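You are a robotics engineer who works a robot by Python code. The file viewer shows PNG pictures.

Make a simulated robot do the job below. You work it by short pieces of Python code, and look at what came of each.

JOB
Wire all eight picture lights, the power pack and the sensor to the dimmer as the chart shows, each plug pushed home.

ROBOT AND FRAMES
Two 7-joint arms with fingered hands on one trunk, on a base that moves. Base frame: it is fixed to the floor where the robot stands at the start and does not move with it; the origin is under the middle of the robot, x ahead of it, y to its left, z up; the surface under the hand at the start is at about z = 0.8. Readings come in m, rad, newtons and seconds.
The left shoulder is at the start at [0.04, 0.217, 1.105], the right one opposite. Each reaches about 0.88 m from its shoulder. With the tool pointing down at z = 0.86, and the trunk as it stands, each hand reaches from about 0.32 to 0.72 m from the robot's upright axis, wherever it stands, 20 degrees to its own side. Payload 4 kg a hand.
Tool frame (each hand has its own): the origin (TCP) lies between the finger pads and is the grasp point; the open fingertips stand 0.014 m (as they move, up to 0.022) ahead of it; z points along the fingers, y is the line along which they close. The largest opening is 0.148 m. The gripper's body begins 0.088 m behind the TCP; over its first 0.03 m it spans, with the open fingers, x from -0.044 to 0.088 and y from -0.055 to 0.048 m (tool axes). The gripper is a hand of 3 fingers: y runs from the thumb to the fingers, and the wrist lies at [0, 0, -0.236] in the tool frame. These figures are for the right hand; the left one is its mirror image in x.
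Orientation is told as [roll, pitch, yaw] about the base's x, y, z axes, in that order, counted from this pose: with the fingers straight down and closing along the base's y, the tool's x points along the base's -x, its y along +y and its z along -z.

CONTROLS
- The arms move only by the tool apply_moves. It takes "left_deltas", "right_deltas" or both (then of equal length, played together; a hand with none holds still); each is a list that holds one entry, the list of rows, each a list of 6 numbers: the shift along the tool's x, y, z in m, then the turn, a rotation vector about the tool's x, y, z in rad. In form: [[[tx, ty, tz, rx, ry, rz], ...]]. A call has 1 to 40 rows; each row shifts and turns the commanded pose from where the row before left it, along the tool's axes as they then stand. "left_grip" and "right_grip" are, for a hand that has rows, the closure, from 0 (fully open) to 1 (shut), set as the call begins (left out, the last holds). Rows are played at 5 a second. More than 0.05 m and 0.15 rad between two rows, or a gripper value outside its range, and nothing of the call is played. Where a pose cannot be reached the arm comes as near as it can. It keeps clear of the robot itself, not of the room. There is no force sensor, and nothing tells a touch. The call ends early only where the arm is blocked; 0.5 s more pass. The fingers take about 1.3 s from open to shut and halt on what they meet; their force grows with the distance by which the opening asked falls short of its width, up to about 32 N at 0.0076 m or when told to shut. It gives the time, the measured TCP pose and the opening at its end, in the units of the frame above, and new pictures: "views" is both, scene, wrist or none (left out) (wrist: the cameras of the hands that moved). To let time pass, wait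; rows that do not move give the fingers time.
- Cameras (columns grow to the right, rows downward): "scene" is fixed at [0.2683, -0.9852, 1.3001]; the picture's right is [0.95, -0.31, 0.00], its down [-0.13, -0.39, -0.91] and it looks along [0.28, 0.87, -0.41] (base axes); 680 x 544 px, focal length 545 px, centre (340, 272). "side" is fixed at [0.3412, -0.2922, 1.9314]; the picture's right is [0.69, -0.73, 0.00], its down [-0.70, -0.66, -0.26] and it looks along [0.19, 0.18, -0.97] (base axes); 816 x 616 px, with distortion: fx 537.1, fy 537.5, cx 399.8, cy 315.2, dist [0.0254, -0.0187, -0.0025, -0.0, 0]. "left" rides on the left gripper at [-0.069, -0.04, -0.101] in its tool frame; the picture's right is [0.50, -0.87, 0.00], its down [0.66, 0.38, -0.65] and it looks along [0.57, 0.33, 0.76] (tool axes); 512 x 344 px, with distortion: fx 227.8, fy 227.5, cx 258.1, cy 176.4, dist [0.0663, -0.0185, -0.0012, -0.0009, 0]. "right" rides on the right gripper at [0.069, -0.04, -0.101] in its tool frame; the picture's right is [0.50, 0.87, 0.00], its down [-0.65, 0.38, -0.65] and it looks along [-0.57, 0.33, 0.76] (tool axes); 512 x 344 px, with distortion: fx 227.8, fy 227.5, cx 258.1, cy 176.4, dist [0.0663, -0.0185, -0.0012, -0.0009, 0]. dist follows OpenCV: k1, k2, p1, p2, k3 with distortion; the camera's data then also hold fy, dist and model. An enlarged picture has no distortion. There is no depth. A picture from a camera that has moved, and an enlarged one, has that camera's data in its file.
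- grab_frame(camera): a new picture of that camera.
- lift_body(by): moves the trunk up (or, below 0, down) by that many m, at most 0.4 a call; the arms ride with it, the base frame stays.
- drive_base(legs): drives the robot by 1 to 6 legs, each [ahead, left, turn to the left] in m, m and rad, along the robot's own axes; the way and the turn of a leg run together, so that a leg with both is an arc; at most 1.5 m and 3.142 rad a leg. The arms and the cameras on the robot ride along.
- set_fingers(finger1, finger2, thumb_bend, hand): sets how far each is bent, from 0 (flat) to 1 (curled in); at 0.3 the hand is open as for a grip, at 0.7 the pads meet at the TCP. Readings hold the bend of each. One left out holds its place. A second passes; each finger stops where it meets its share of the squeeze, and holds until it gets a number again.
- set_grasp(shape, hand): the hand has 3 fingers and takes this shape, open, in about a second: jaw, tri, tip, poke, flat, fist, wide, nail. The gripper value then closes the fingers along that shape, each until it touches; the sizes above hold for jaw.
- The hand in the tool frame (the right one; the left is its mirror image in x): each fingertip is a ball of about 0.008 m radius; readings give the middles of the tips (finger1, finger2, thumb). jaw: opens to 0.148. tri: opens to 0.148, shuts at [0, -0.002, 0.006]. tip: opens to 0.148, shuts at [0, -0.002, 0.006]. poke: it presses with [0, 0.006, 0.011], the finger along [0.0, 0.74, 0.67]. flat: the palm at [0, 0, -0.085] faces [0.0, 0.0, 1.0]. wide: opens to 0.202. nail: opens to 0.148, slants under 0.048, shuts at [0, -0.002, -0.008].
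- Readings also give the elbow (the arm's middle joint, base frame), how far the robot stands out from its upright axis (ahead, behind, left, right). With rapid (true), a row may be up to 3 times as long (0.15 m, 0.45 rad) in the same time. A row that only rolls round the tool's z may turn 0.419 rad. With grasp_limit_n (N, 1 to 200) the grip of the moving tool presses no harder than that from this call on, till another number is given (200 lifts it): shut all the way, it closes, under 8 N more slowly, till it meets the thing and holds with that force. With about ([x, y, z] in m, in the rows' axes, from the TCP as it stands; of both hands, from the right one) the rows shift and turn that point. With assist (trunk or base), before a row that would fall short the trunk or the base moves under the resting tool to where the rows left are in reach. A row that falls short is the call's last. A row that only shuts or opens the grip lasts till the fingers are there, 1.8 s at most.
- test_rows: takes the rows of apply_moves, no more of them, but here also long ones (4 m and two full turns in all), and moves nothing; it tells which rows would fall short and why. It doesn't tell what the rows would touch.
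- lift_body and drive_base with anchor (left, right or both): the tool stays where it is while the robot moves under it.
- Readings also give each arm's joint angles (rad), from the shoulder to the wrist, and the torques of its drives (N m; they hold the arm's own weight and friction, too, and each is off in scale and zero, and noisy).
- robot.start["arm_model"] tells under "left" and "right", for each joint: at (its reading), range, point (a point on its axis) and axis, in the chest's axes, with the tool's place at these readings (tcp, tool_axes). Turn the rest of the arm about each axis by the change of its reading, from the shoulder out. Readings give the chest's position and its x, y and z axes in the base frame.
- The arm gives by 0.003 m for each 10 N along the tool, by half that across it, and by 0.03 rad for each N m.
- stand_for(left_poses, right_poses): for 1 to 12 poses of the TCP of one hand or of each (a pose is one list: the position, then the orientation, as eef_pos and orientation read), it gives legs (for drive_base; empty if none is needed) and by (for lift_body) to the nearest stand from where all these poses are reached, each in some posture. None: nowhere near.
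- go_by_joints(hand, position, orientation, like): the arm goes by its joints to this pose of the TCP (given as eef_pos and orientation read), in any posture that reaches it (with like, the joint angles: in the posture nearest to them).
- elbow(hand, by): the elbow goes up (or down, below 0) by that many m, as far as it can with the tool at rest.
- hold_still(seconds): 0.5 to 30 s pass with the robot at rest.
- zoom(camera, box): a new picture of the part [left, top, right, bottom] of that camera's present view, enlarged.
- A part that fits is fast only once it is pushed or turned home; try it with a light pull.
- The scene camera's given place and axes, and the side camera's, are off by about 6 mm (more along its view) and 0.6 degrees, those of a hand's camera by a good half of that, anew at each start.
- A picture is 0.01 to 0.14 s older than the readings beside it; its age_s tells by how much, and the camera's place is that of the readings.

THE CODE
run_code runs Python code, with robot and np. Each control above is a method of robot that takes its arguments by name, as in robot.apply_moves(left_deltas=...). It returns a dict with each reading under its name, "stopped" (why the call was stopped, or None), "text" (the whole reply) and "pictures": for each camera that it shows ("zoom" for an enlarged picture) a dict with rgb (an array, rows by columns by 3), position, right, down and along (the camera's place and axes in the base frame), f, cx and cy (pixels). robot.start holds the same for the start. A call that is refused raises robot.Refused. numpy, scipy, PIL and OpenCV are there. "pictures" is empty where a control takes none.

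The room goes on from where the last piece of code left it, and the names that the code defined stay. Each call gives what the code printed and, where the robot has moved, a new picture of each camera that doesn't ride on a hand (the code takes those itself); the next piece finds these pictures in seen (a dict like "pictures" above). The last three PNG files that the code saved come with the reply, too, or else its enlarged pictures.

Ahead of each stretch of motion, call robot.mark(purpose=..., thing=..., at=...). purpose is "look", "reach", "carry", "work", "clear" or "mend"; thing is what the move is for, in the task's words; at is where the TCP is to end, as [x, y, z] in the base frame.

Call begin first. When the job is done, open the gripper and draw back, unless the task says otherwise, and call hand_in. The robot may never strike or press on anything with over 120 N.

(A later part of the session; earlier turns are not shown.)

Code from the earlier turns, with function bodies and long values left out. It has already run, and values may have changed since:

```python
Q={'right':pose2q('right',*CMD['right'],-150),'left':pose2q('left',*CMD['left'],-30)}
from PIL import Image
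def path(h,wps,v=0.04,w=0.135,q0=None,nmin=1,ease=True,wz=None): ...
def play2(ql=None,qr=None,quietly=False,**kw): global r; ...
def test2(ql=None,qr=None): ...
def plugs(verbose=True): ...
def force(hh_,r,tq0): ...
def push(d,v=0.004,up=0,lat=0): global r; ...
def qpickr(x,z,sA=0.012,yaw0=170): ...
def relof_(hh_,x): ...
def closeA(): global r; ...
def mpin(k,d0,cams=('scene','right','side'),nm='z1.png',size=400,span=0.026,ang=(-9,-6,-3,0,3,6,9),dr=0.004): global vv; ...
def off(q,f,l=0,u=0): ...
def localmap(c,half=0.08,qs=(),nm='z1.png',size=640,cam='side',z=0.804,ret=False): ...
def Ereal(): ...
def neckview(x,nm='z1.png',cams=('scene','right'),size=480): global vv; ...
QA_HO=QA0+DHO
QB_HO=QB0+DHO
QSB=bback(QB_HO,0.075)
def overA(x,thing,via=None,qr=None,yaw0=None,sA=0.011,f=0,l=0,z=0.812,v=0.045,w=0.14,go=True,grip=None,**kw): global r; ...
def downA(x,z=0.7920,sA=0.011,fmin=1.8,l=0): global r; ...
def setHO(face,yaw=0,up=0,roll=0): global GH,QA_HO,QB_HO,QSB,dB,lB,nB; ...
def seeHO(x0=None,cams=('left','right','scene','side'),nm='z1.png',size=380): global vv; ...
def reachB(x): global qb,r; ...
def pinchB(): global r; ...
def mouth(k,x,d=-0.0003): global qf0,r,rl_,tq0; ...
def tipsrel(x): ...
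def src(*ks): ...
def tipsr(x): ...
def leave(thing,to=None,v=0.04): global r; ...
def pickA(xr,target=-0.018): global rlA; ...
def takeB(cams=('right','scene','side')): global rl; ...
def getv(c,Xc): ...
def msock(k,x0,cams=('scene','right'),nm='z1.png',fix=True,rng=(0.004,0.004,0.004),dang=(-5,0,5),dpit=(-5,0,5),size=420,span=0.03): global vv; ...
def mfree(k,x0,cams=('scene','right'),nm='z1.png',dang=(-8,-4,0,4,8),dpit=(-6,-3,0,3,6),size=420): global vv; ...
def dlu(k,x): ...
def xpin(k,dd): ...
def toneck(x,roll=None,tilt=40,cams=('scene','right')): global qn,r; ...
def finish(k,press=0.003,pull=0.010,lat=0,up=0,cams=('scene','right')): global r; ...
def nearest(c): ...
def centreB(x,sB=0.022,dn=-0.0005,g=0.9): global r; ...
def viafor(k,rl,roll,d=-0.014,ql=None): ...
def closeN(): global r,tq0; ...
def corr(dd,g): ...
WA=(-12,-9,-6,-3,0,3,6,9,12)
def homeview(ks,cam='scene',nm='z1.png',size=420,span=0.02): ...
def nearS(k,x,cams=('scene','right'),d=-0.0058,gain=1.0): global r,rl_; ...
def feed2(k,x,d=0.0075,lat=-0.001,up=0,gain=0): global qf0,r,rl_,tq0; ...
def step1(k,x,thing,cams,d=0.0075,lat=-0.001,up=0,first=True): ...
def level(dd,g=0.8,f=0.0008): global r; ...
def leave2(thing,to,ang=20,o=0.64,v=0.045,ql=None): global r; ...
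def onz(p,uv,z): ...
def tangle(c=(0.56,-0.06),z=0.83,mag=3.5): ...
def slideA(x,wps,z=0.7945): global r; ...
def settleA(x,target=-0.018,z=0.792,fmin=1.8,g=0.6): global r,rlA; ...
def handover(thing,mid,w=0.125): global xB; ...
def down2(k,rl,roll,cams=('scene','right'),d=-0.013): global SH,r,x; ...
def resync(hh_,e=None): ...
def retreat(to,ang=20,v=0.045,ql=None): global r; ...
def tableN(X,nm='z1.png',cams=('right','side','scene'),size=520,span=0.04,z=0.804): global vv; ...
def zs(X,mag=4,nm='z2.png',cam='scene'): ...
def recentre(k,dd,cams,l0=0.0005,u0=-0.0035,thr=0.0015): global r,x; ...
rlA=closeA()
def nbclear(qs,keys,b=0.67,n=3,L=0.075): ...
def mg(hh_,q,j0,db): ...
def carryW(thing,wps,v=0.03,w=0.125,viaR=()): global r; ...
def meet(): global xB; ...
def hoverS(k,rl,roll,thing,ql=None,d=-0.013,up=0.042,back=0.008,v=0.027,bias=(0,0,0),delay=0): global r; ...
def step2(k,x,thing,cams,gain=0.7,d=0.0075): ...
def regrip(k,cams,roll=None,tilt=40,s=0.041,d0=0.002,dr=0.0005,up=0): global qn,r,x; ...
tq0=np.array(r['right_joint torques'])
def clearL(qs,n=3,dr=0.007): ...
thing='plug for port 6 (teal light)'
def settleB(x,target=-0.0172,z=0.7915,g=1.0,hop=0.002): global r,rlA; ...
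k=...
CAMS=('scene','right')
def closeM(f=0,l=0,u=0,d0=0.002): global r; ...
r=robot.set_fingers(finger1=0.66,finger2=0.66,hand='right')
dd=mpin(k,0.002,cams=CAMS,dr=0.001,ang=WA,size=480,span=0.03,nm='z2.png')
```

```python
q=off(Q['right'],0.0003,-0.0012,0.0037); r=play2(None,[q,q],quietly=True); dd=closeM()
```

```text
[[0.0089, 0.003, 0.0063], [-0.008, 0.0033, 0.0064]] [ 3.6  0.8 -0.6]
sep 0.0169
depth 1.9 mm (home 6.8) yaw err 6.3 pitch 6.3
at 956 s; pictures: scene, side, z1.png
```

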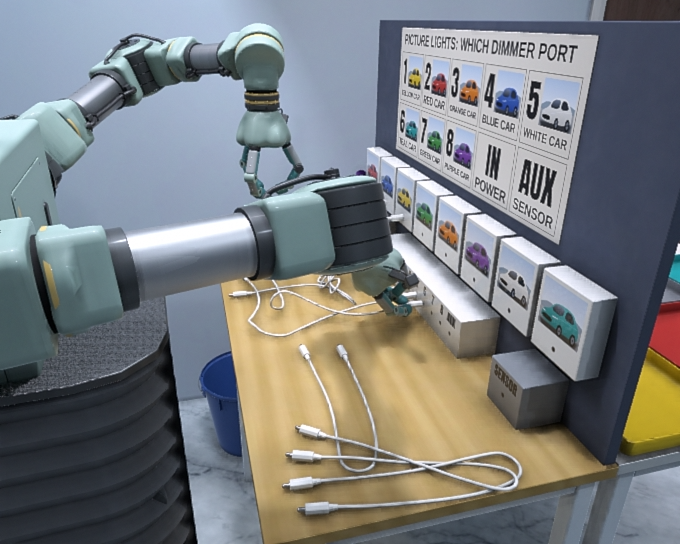

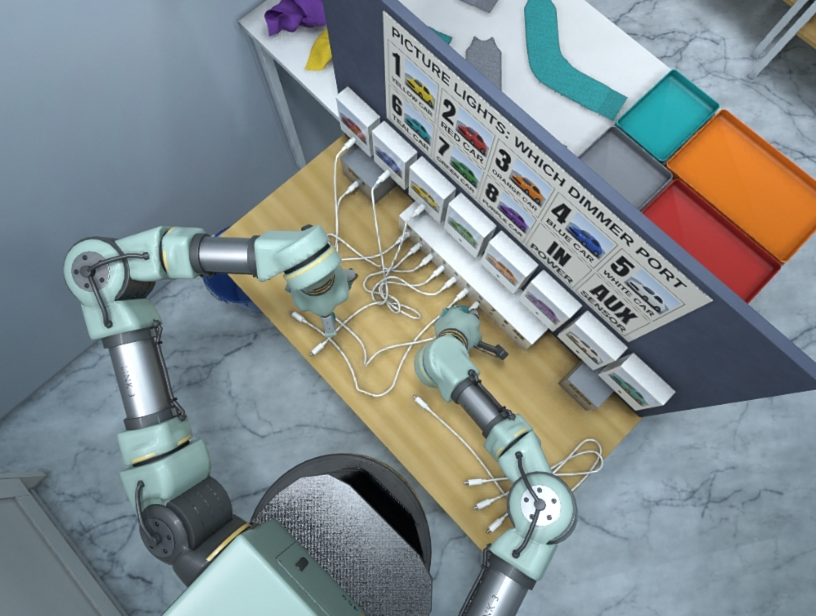

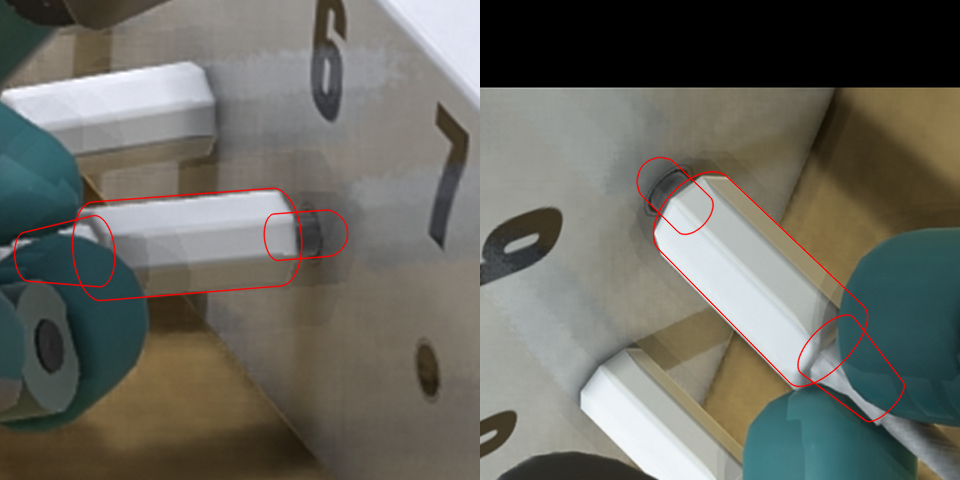

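```python
def straight(dd,f=0.004,g=1.0,d0=0.0025,pb=0.0):
    global r
    l=g*0.037*np.radians(dd[1]); u=-g*0.037*np.radians(dd[2]-pb); q=Q['right'].copy()
    r=play2(None,[off(q,0.0003,0.5*l,0.5*u),off(q,0.001,l,u),off(q,f,l,u),off(q,f,l,u)],quietly=True); print(r['right_fingertips'][:2],'F',force('right',r,tq0))
    return mpin(k,d0,cams=CAMS,dr=0.0012,ang=WA,size=480,span=0.03)
dd=straight(dd,f=0.004,g=0.9)
```

```text
[[0.0102, 0.004, 0.0061], [-0.0092, 0.0044, 0.0057]] F [ 7.3  0.7 -0.5]
depth 1.5 mm (home 6.8) yaw err -0.1 pitch -1.7
at 957 s; pictures: scene, side, z1.png
```

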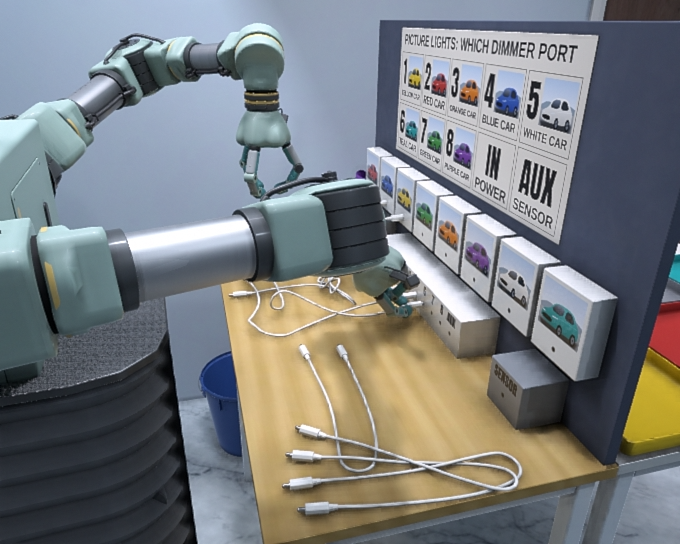

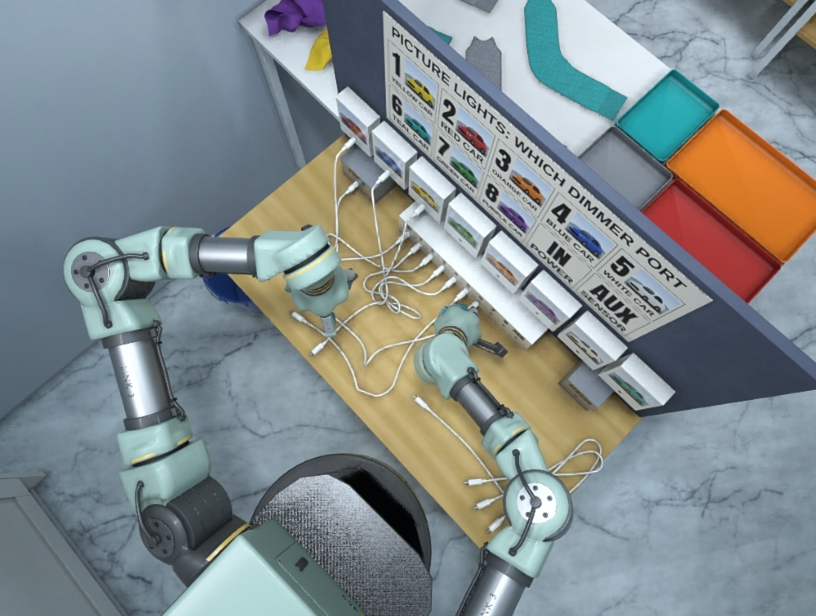

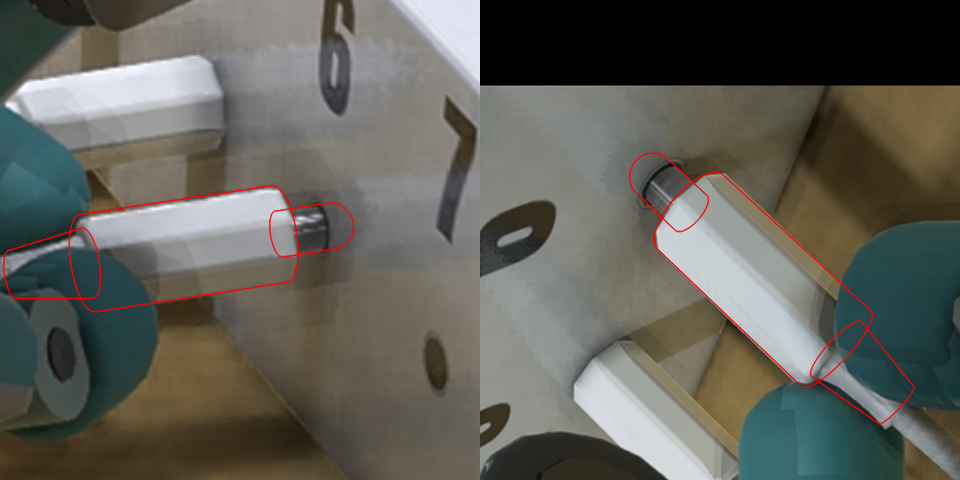

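```python
push(0.005,v=0.003,up=0.0006); dd=mpin(k,0.004,cams=CAMS,dr=0.003,ang=WA,size=480,span=0.03)
```

```text
right t 958.4 rows 3 err [-0.3 -3.4  0.9] [-7.  7.  6.] q [ 1.61 -0.12 -1.92  1.27 -2.49  1.2   1.51] [0.68, 0.67, 1.0]
[[0.0085, 0.0074, 0.0071], [-0.0103, 0.0078, 0.0055]] F [ 7.   1.5 -1.3]
depth 3.1 mm (home 6.8) yaw err -2.1 pitch -3.0
at 958 s; pictures: scene, side, z1.png
```

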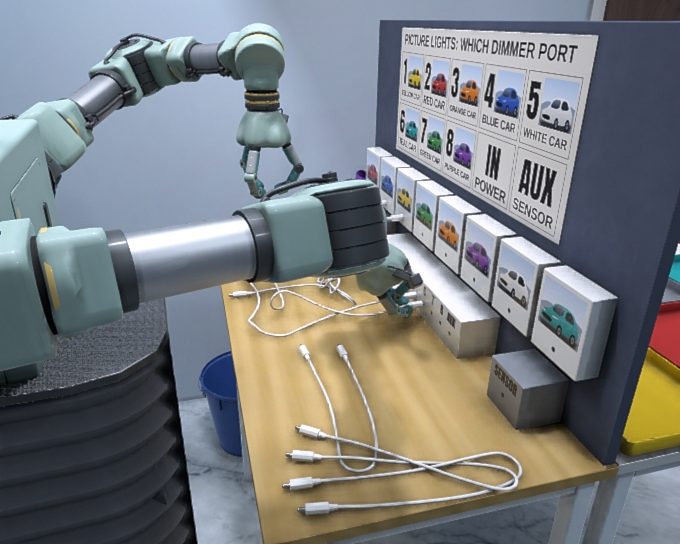

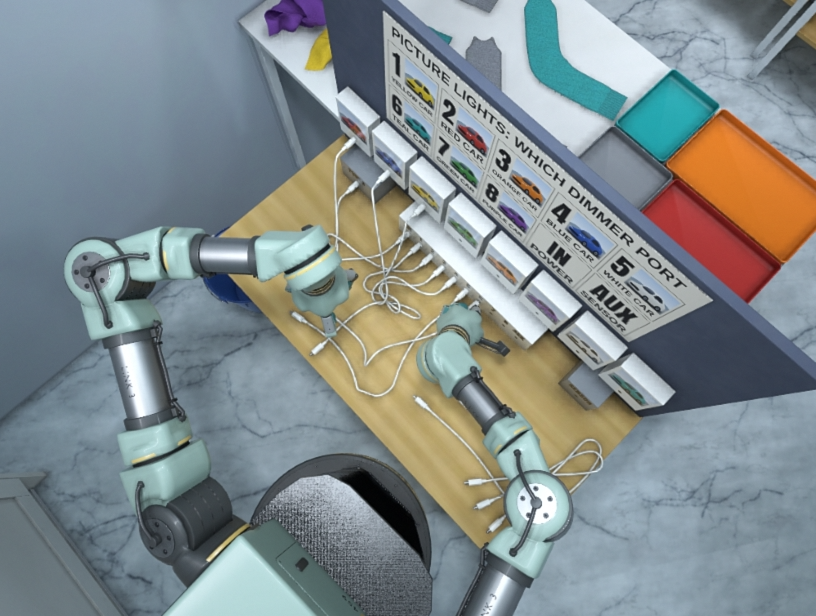

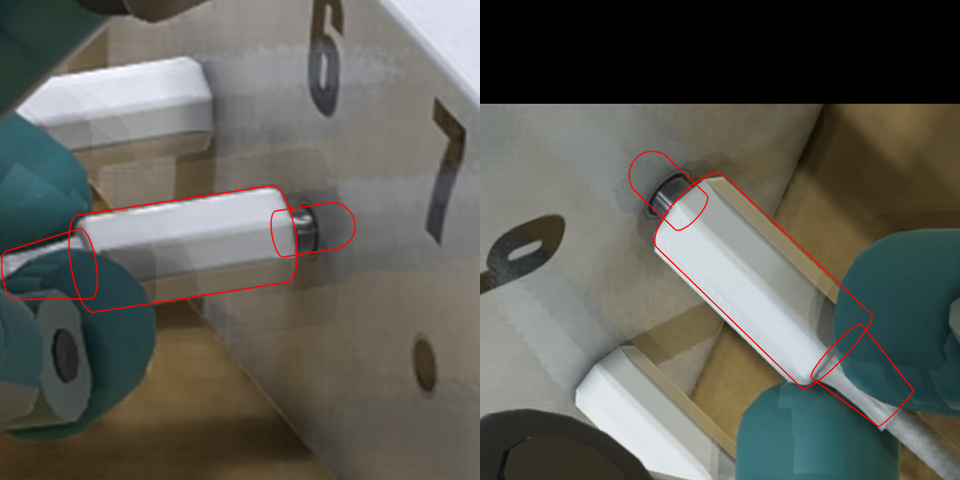

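```python
push(0.004,v=0.002,up=0.0012,lat=-0.0006); dd=mpin(k,0.005,cams=CAMS,dr=0.002,ang=WA,size=480,span=0.03)
```

```text
right t 959.8 rows 4 err [-3.7 -1.2  2.2] [-10.   6.   3.] q [ 1.6  -0.12 -1.92  1.26 -2.48  1.19  1.5 ] [0.68, 0.69, 1.0]
[[0.009, 0.0045, 0.0071], [-0.008, 0.0034, 0.0067]] F [13.2  1.1  0.1]
depth 6.3 mm (home 6.8) yaw err -0.9 pitch 1.0
at 960 s; pictures: scene, side, z1.png
```

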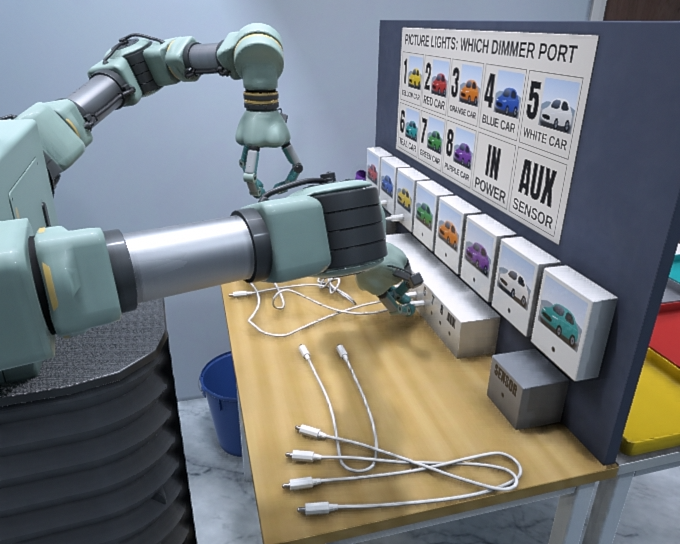

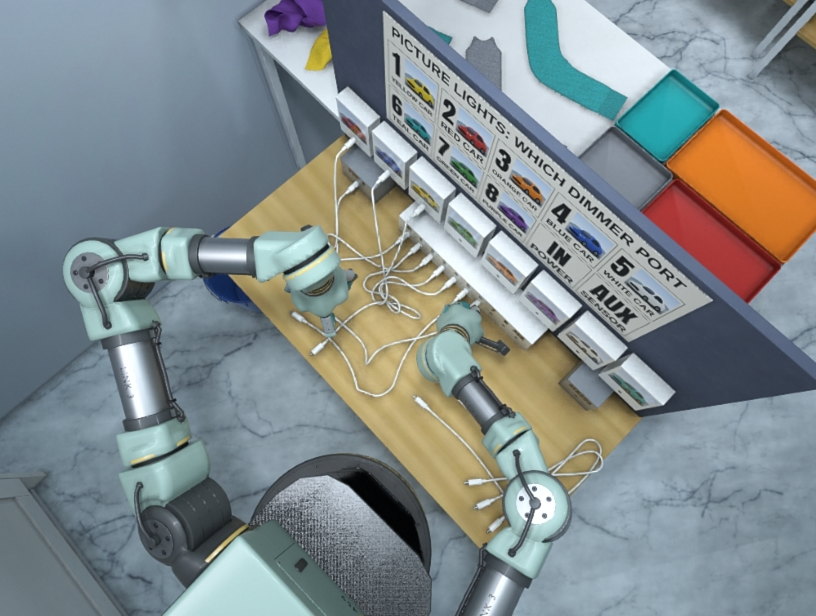

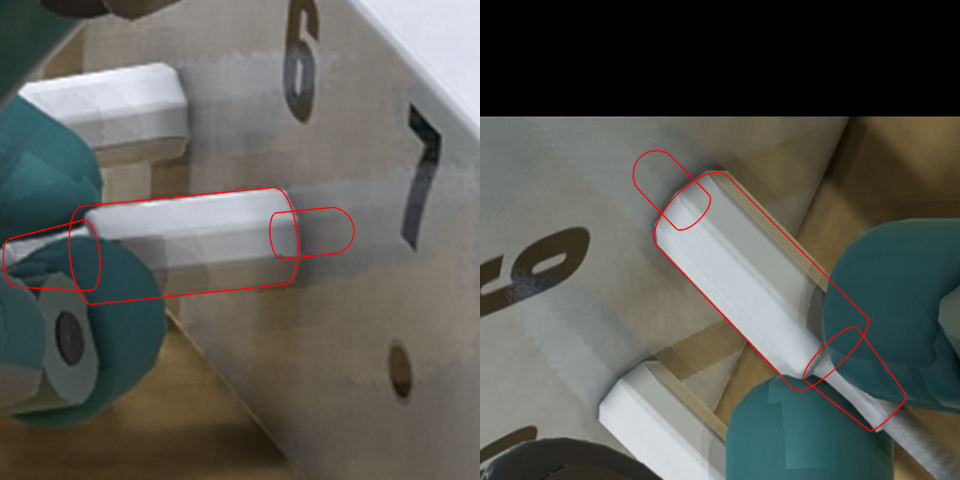

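```python
homeview(['5','6'],size=400,nm='z3.png')
QW=np.r_[0.53,-0.48,1.02,368,28,35,180]; print(leave2(thing,QW,o=0.635))
PL=plugs(); x=nearest([0.508,-0.249]); localmap([0.5,-0.27],0.11,[qpickr(x,0.8,0.011,180)],size=600,nm='z2.png')
```

```text
pull [ 5.5 -0.6  1.7]
True
0 [0.3976 0.0881] 99.7
1 [0.7137 0.0274] -4.4
2 [ 0.7124 -0.0101] -4.1
3 [ 0.3611 -0.0114] 175.4
4 [ 0.7099 -0.0464] -3.4
5 [ 0.7078 -0.083 ] -3.5
6 [ 0.706 -0.12 ] -4.7
7 [ 0.7038 -0.1566] -3.3
8 [ 0.7026 -0.1934] -3.2
9 [ 0.4484 -0.23  ] 92.2
10 [ 0.508  -0.2487] 89.1
11 [ 0.3932 -0.4223] 139.3
12 [ 0.3701 -0.4668] 156.0
13 [ 0.3549 -0.5145] 172.5
14 [ 0.3633 -0.5529] 167.5
at 965 s; pictures: scene, side, z3.png, z1.png, z2.png
```

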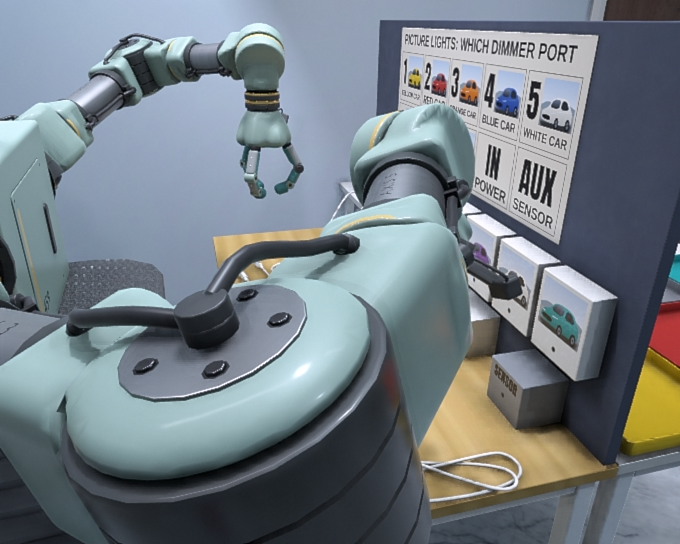

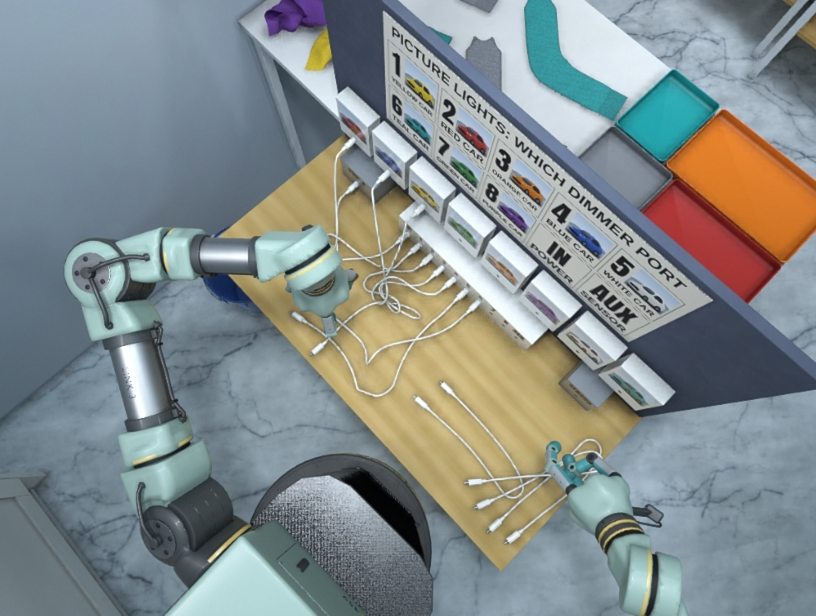

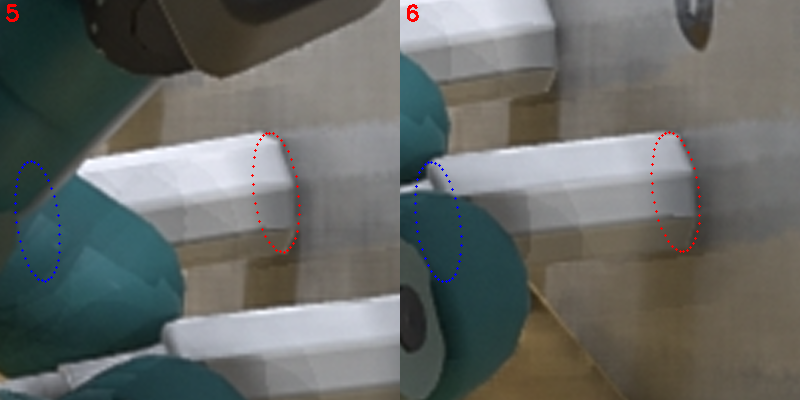

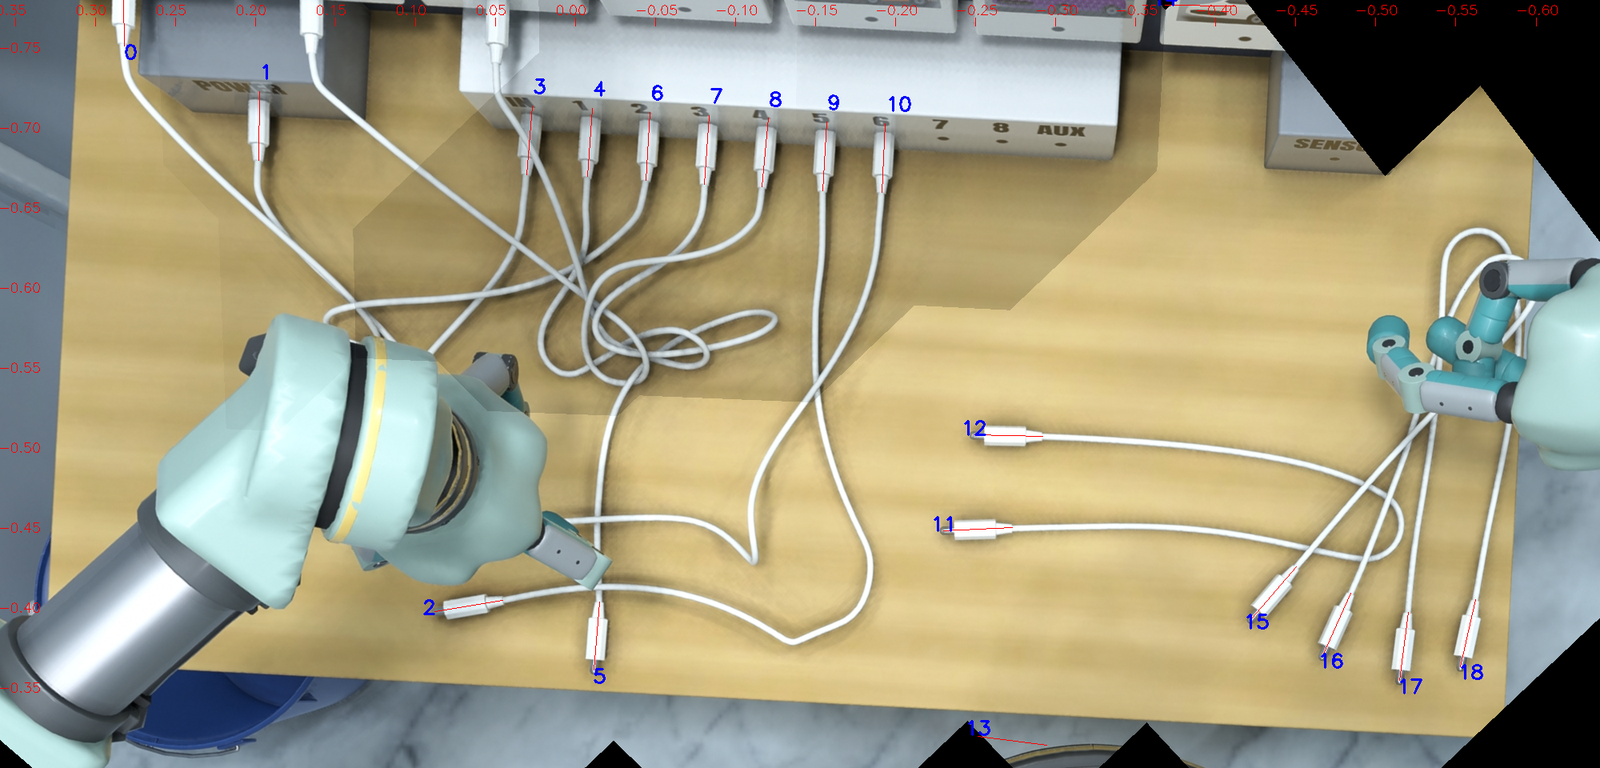

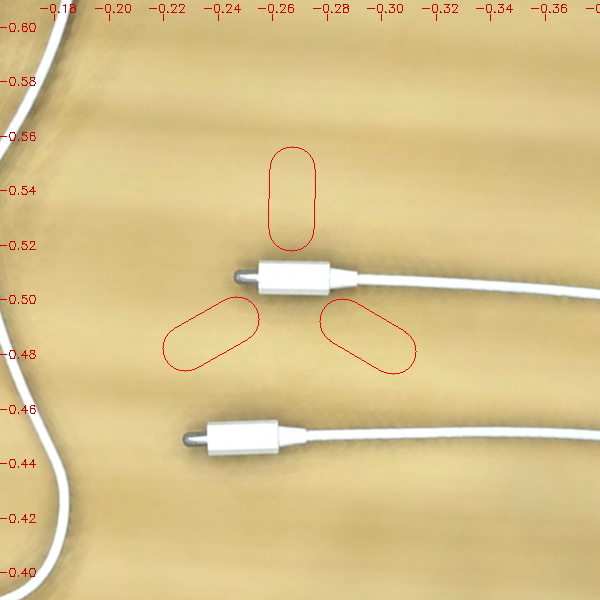

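```python
def pickB(xr,target=-0.0175):
    global rlA
    xr=downA(xr,sA=0.0105); a=relof_('left',xr); Image.open('z1.png').copy().save('z2.png')
    if -0.0185<a[0][0]<-0.0158 and abs(a[0][1]+0.004)<0.002 and abs(a[1][1])<0.06: rlA=closeA(); return True,xr
    return settleB(xr,target)
thing='plug for port 7 (green light)'
xr=overA(x,thing,yaw0=180)
if xr is not None: ok,xr=pickB(xr); print(ok)
```

```text
9 clear 0.03 every row is in reach
seen [ 0.5089 -0.2474  0.8067 89.2539 -0.0033] shift [ 0.0009  0.0013 -0.      0.1342 -0.0031]
z 0.792 F [-0.1 -1.1 -4.5] tcp z 0.7984
ball in tool [-18.2  -4.8  -8.2] [-1.    -0.013  0.006]
969.4 [[-0.0136, 0.0083, -0.0083], [0.0134, 0.0091, -0.0079], [0.0004, -0.0161, -0.0082]]
held: score 39 ball [-14.5  -1.4  -5.6] yaw 6.5 pitch -1.5 [[-0.013, 0.0077, -0.0089], [0.0135, 0.0074, -0.0083], [0.0004, -0.0161, -0.0082]]
True
at 971 s; pictures: scene, side, z2.png, z1.png
```

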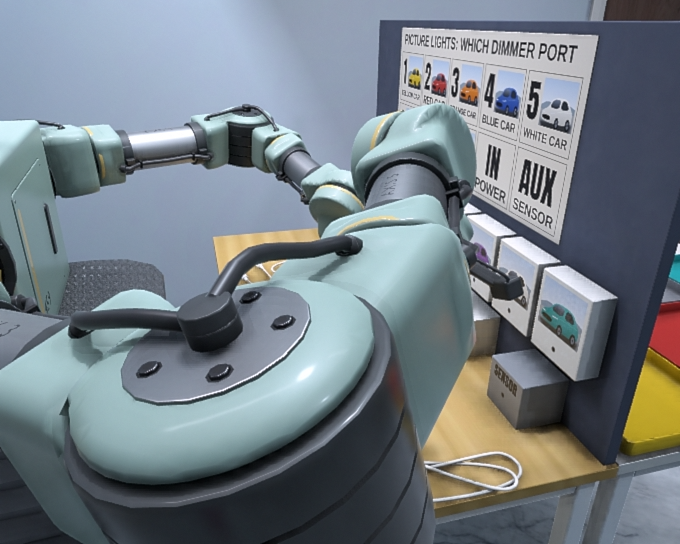

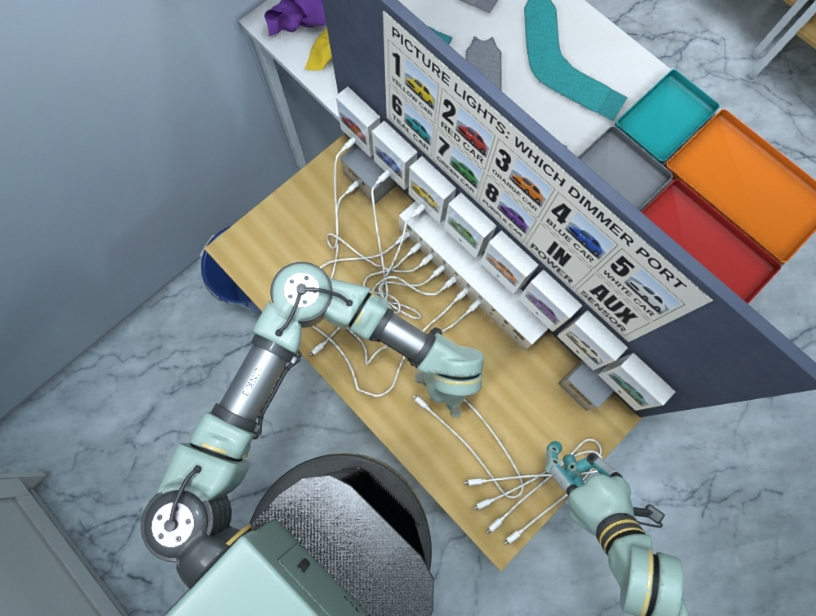

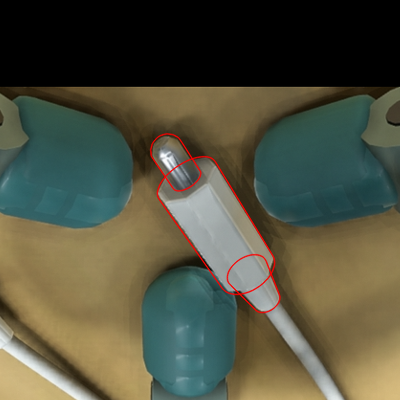

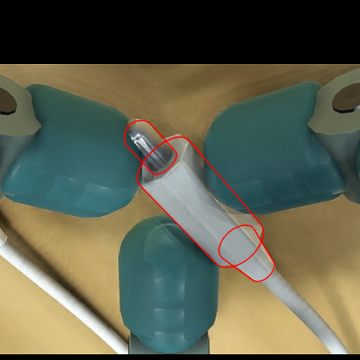

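```python
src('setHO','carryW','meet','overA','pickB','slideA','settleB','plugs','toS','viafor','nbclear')
print(Q, thing)
p=robot.grab_frame(camera='side')['pictures']['side']; Image.fromarray(p['rgb']).save('z1.png')
```

```text
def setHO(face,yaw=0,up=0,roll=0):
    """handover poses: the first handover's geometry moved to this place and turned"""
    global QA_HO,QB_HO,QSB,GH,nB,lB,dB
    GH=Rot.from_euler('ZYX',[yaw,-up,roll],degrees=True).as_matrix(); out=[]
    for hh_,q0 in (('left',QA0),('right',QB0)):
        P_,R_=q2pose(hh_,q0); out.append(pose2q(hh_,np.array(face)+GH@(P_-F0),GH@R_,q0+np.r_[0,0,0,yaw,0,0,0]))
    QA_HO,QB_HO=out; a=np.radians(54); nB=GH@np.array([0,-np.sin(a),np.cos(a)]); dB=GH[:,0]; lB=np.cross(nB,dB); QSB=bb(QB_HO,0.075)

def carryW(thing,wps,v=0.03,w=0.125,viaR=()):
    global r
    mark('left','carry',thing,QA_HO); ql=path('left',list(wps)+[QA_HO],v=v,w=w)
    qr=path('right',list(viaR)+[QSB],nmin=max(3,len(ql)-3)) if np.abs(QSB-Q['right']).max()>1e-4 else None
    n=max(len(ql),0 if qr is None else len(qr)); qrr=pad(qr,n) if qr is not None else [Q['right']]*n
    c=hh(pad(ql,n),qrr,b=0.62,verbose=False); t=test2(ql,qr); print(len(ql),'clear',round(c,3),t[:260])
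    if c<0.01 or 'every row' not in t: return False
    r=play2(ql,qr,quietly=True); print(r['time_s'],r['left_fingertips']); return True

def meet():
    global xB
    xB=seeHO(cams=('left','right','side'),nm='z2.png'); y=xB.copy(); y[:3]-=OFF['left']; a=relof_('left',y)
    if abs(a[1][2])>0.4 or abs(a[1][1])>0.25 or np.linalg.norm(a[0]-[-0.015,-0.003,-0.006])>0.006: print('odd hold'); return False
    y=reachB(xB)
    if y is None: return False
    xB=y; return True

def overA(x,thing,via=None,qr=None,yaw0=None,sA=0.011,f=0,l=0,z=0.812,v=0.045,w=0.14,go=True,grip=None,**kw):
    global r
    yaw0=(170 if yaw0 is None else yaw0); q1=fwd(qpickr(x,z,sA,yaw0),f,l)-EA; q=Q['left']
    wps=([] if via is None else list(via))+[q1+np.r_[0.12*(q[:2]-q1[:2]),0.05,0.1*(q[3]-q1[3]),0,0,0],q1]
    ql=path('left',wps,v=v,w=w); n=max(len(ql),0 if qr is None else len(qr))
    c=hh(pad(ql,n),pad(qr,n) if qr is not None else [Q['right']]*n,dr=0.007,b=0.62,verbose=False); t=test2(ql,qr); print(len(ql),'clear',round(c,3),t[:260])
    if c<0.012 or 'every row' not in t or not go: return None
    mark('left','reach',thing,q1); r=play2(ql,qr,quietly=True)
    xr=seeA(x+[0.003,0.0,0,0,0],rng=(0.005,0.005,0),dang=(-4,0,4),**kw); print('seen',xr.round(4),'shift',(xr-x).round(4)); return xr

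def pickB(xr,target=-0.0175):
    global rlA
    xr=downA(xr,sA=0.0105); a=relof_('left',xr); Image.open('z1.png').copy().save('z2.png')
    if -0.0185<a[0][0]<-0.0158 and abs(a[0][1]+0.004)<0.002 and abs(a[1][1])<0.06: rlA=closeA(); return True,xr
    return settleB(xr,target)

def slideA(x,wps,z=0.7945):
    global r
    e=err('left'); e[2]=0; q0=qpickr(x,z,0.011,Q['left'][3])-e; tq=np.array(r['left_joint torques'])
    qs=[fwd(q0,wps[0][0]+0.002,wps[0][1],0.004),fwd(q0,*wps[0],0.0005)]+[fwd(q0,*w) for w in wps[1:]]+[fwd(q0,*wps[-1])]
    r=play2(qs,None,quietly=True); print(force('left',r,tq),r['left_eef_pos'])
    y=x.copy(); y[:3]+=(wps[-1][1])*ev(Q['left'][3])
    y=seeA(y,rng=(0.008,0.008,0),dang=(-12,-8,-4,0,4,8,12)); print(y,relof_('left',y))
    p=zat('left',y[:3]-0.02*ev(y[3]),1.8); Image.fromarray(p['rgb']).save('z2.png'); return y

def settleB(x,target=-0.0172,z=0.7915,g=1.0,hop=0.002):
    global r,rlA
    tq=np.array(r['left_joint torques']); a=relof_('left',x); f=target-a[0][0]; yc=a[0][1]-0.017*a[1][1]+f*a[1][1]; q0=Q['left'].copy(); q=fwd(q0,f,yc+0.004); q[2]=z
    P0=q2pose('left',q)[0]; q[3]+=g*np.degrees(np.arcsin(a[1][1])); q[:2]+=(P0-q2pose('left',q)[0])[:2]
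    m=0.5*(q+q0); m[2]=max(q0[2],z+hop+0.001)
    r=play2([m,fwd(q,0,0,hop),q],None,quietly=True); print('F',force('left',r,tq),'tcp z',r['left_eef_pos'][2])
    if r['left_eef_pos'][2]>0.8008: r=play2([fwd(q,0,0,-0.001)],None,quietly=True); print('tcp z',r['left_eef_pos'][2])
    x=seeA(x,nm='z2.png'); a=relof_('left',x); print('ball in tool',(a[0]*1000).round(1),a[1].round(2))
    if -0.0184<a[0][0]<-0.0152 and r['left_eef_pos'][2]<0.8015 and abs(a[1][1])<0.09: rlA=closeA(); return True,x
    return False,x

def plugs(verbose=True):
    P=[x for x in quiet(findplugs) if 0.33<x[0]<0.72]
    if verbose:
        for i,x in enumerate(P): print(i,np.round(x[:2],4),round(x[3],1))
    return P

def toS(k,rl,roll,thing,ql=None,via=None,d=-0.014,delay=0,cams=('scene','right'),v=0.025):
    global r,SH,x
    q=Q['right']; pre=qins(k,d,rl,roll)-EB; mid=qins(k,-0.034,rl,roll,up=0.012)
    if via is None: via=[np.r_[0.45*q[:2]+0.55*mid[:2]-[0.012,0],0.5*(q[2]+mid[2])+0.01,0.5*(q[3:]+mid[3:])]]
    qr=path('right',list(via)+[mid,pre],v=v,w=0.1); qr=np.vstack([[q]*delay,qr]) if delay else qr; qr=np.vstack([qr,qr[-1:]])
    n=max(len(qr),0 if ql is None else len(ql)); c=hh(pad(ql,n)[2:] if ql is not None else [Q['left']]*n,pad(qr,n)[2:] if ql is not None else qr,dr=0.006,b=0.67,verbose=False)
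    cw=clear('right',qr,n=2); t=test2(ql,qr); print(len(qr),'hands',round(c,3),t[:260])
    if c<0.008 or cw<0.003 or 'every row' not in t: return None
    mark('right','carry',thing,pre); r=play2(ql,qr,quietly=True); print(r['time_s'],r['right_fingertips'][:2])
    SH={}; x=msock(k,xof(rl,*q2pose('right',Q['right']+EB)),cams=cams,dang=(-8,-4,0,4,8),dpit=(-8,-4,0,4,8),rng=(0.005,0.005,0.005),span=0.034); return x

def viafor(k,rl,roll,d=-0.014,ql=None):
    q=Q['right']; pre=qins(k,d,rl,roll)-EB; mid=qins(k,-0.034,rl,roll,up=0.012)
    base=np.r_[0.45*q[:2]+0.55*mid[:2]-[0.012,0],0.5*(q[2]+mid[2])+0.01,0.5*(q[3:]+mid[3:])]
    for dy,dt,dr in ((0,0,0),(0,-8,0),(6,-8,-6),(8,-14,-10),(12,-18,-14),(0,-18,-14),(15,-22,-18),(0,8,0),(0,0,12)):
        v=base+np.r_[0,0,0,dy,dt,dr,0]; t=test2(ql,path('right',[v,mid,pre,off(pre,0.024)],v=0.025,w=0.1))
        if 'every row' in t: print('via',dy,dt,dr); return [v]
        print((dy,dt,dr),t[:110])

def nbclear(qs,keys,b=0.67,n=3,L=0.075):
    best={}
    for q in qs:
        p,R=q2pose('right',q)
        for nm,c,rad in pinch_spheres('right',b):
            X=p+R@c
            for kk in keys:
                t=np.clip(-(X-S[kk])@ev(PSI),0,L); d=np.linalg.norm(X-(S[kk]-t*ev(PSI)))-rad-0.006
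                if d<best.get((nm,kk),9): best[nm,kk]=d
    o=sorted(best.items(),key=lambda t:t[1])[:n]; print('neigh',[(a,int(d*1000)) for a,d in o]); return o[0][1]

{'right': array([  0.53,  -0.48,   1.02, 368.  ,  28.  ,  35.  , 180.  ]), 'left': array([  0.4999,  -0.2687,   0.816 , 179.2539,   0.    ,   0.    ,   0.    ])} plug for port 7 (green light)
at 971 s; pictures: z1.png
```

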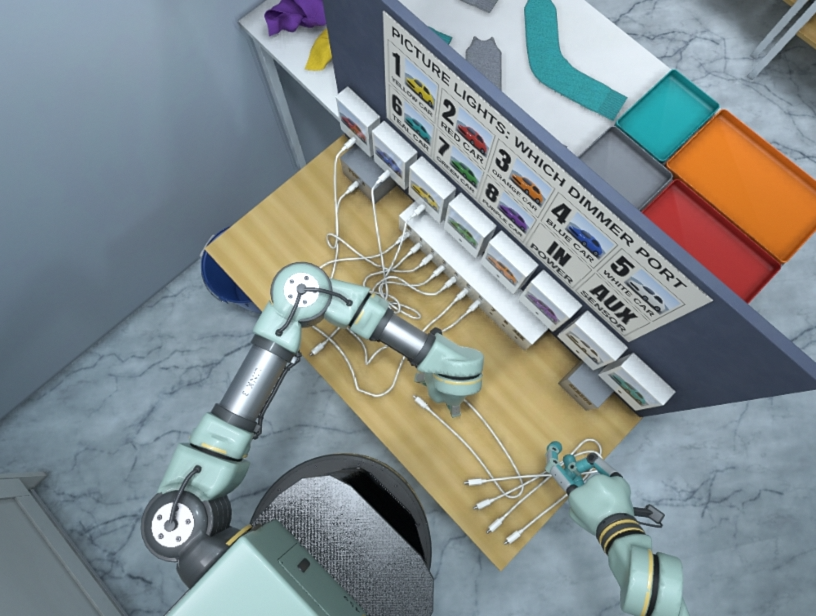

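```python
z=robot.zoom(camera='side',box=[400,370,620,560])['pictures']['zoom']; Image.fromarray(z['rgb']).save('z1.png'); print(z['rgb'].shape)
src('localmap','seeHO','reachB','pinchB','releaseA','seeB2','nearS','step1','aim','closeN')
```

```text
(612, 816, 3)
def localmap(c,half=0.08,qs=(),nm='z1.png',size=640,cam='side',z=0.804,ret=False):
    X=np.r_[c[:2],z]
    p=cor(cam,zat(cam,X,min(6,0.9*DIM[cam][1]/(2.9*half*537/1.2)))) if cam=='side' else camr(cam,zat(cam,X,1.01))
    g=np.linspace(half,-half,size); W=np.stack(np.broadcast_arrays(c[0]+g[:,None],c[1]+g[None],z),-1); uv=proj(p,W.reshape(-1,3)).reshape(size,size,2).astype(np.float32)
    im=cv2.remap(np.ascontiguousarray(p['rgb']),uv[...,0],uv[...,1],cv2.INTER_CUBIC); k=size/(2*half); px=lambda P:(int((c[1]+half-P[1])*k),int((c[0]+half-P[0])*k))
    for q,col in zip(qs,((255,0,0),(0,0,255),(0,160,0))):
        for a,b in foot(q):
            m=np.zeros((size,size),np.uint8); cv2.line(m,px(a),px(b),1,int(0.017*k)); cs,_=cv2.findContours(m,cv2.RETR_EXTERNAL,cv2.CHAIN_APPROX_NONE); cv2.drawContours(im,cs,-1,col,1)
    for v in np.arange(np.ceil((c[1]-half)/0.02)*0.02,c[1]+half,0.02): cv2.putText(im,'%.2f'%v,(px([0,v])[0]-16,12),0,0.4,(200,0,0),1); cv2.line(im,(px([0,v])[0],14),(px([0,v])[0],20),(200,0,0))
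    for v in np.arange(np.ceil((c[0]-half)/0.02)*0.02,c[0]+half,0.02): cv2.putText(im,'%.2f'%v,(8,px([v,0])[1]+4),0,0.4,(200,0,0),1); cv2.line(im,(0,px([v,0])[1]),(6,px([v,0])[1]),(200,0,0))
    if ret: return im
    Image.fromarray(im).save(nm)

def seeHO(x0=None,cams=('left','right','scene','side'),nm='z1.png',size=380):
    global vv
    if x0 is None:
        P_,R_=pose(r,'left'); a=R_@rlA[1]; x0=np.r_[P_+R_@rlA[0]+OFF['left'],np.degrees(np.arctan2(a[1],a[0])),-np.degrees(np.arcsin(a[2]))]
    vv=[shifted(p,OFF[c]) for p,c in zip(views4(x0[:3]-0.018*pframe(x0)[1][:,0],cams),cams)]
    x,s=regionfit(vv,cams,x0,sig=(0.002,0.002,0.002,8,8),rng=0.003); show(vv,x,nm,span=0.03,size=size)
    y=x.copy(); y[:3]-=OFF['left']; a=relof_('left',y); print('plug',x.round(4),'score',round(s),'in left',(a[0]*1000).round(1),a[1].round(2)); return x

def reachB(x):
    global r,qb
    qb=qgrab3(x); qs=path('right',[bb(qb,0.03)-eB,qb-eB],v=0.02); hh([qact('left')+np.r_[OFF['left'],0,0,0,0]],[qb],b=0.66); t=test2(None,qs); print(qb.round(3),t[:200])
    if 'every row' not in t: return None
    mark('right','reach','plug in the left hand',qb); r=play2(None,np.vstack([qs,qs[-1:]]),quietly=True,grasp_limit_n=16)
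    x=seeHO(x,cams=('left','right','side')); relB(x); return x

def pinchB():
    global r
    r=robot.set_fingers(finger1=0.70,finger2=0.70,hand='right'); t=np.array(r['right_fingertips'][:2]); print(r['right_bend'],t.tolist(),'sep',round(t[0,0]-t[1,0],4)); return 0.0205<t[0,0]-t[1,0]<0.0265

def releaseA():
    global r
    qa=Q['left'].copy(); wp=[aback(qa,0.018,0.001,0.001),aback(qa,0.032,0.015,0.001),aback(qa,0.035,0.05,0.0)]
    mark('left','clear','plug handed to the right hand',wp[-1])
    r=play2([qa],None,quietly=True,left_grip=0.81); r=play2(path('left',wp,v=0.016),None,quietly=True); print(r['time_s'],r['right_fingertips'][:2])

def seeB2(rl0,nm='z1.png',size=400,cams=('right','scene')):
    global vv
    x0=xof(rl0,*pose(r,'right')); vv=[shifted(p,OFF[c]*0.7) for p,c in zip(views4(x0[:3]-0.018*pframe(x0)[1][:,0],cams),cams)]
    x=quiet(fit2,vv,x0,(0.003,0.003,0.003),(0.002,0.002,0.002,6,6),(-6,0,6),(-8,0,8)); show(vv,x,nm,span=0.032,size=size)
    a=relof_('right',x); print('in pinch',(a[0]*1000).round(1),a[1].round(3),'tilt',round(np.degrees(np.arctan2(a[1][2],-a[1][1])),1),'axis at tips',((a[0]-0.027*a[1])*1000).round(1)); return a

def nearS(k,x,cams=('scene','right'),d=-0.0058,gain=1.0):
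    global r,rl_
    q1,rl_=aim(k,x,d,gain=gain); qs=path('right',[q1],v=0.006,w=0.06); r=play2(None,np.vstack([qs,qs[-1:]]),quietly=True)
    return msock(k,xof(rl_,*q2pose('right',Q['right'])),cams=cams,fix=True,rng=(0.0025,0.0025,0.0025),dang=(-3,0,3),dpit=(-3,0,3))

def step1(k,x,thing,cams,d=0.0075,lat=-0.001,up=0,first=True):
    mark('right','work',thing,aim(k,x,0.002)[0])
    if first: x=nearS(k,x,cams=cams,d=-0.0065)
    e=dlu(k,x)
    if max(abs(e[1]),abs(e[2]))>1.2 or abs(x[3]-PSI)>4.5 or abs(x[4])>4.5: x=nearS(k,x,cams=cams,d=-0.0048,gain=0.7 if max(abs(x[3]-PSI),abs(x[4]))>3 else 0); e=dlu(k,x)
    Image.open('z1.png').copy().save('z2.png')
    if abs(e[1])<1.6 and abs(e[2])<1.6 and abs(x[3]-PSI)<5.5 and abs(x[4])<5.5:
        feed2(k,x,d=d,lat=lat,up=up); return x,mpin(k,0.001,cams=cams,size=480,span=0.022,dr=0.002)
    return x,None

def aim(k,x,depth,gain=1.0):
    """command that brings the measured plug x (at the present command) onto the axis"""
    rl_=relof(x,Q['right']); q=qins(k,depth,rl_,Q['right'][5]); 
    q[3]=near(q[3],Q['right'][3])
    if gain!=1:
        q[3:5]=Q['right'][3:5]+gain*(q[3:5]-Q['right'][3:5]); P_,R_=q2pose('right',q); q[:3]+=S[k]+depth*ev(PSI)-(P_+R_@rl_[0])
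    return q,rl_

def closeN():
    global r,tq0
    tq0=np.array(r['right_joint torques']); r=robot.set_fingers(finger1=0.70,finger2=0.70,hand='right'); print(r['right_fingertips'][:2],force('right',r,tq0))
at 971 s; pictures: z1.png
```

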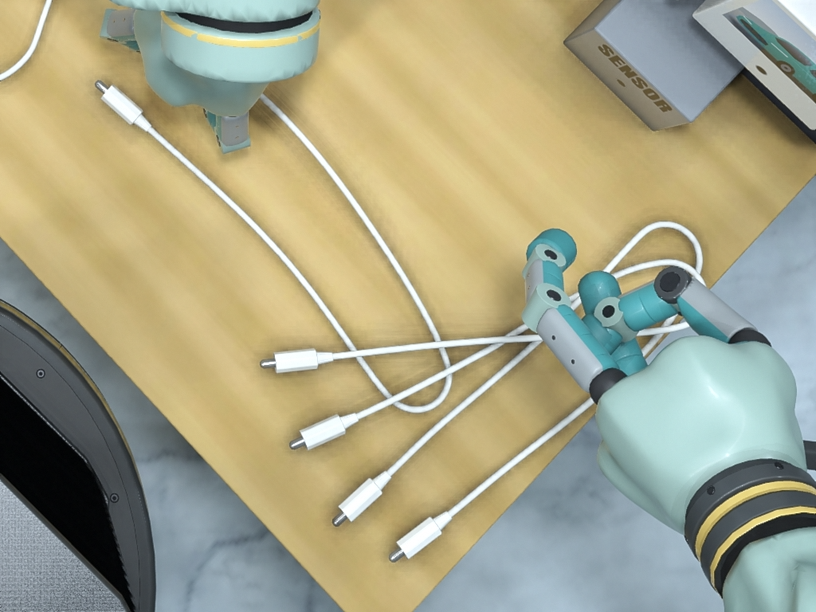

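```python
setHO((0.575,-0.24,0.975),24); print(QA_HO.round(3),QB_HO.round(3),QSB.round(3))
wps=[np.r_[0.512,-0.222,0.838,173,-2,0,0],np.r_[0.535,-0.21,0.905,152,-14,0,0]]
ql=path('left',wps+[QA_HO],v=0.03,w=0.125); print(len(ql)); print(clearL(ql)); print(test2(ql,path('right',[QSB],nmin=len(ql)-3))[:300])
```

```text
[  0.568  -0.245   0.956 114.    -45.      0.      0.   ] [  0.559  -0.249   0.972 384.     40.     54.    180.   ] [  0.523  -0.308   1.    384.     40.     54.    180.   ]
13
clearL [('th1', 'dimmer', 98), ('cam', 'lights', 100), ('th2', 'dimmer', 108)]
0.09795846846477033
every row is in reach
at 971 s; pictures: scene, side
```

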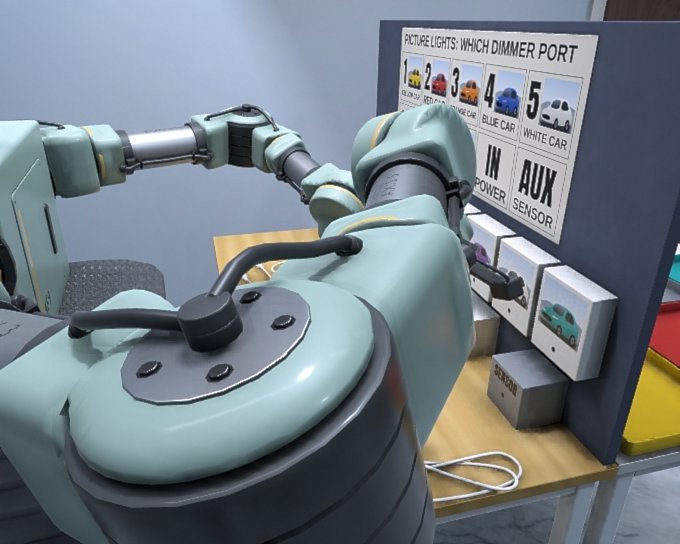

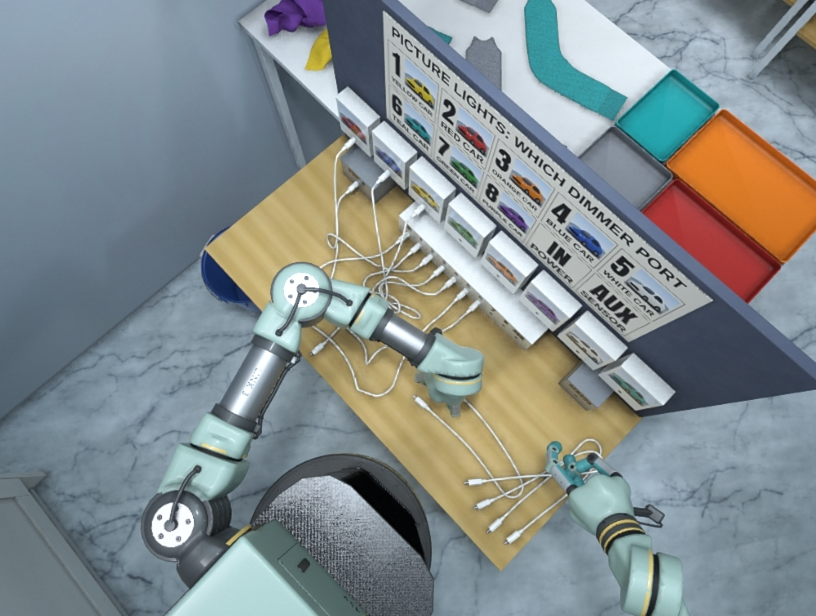

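```python
ok=carryW(thing,wps)
if ok:
    xB=seeHO(cams=('left','right','side'),nm='z2.png')
    z=robot.zoom(camera='side',box=[360,330,620,560])['pictures']['zoom']; Image.fromarray(z['rgb']).save('z1.png')
```

```text
13 clear 0.03 every row is in reach
974.6 [[-0.0117, 0.0071, -0.0091], [0.0127, 0.0066, -0.0081], [-0.0003, -0.0148, -0.0077]]
plug [ 0.5788 -0.2346  0.9739 31.6171  3.148 ] score 102 in left [-14.6  -1.   -5.9] [-0.99  0.13 -0.05]
at 975 s; pictures: scene, side, z2.png, z1.png
```

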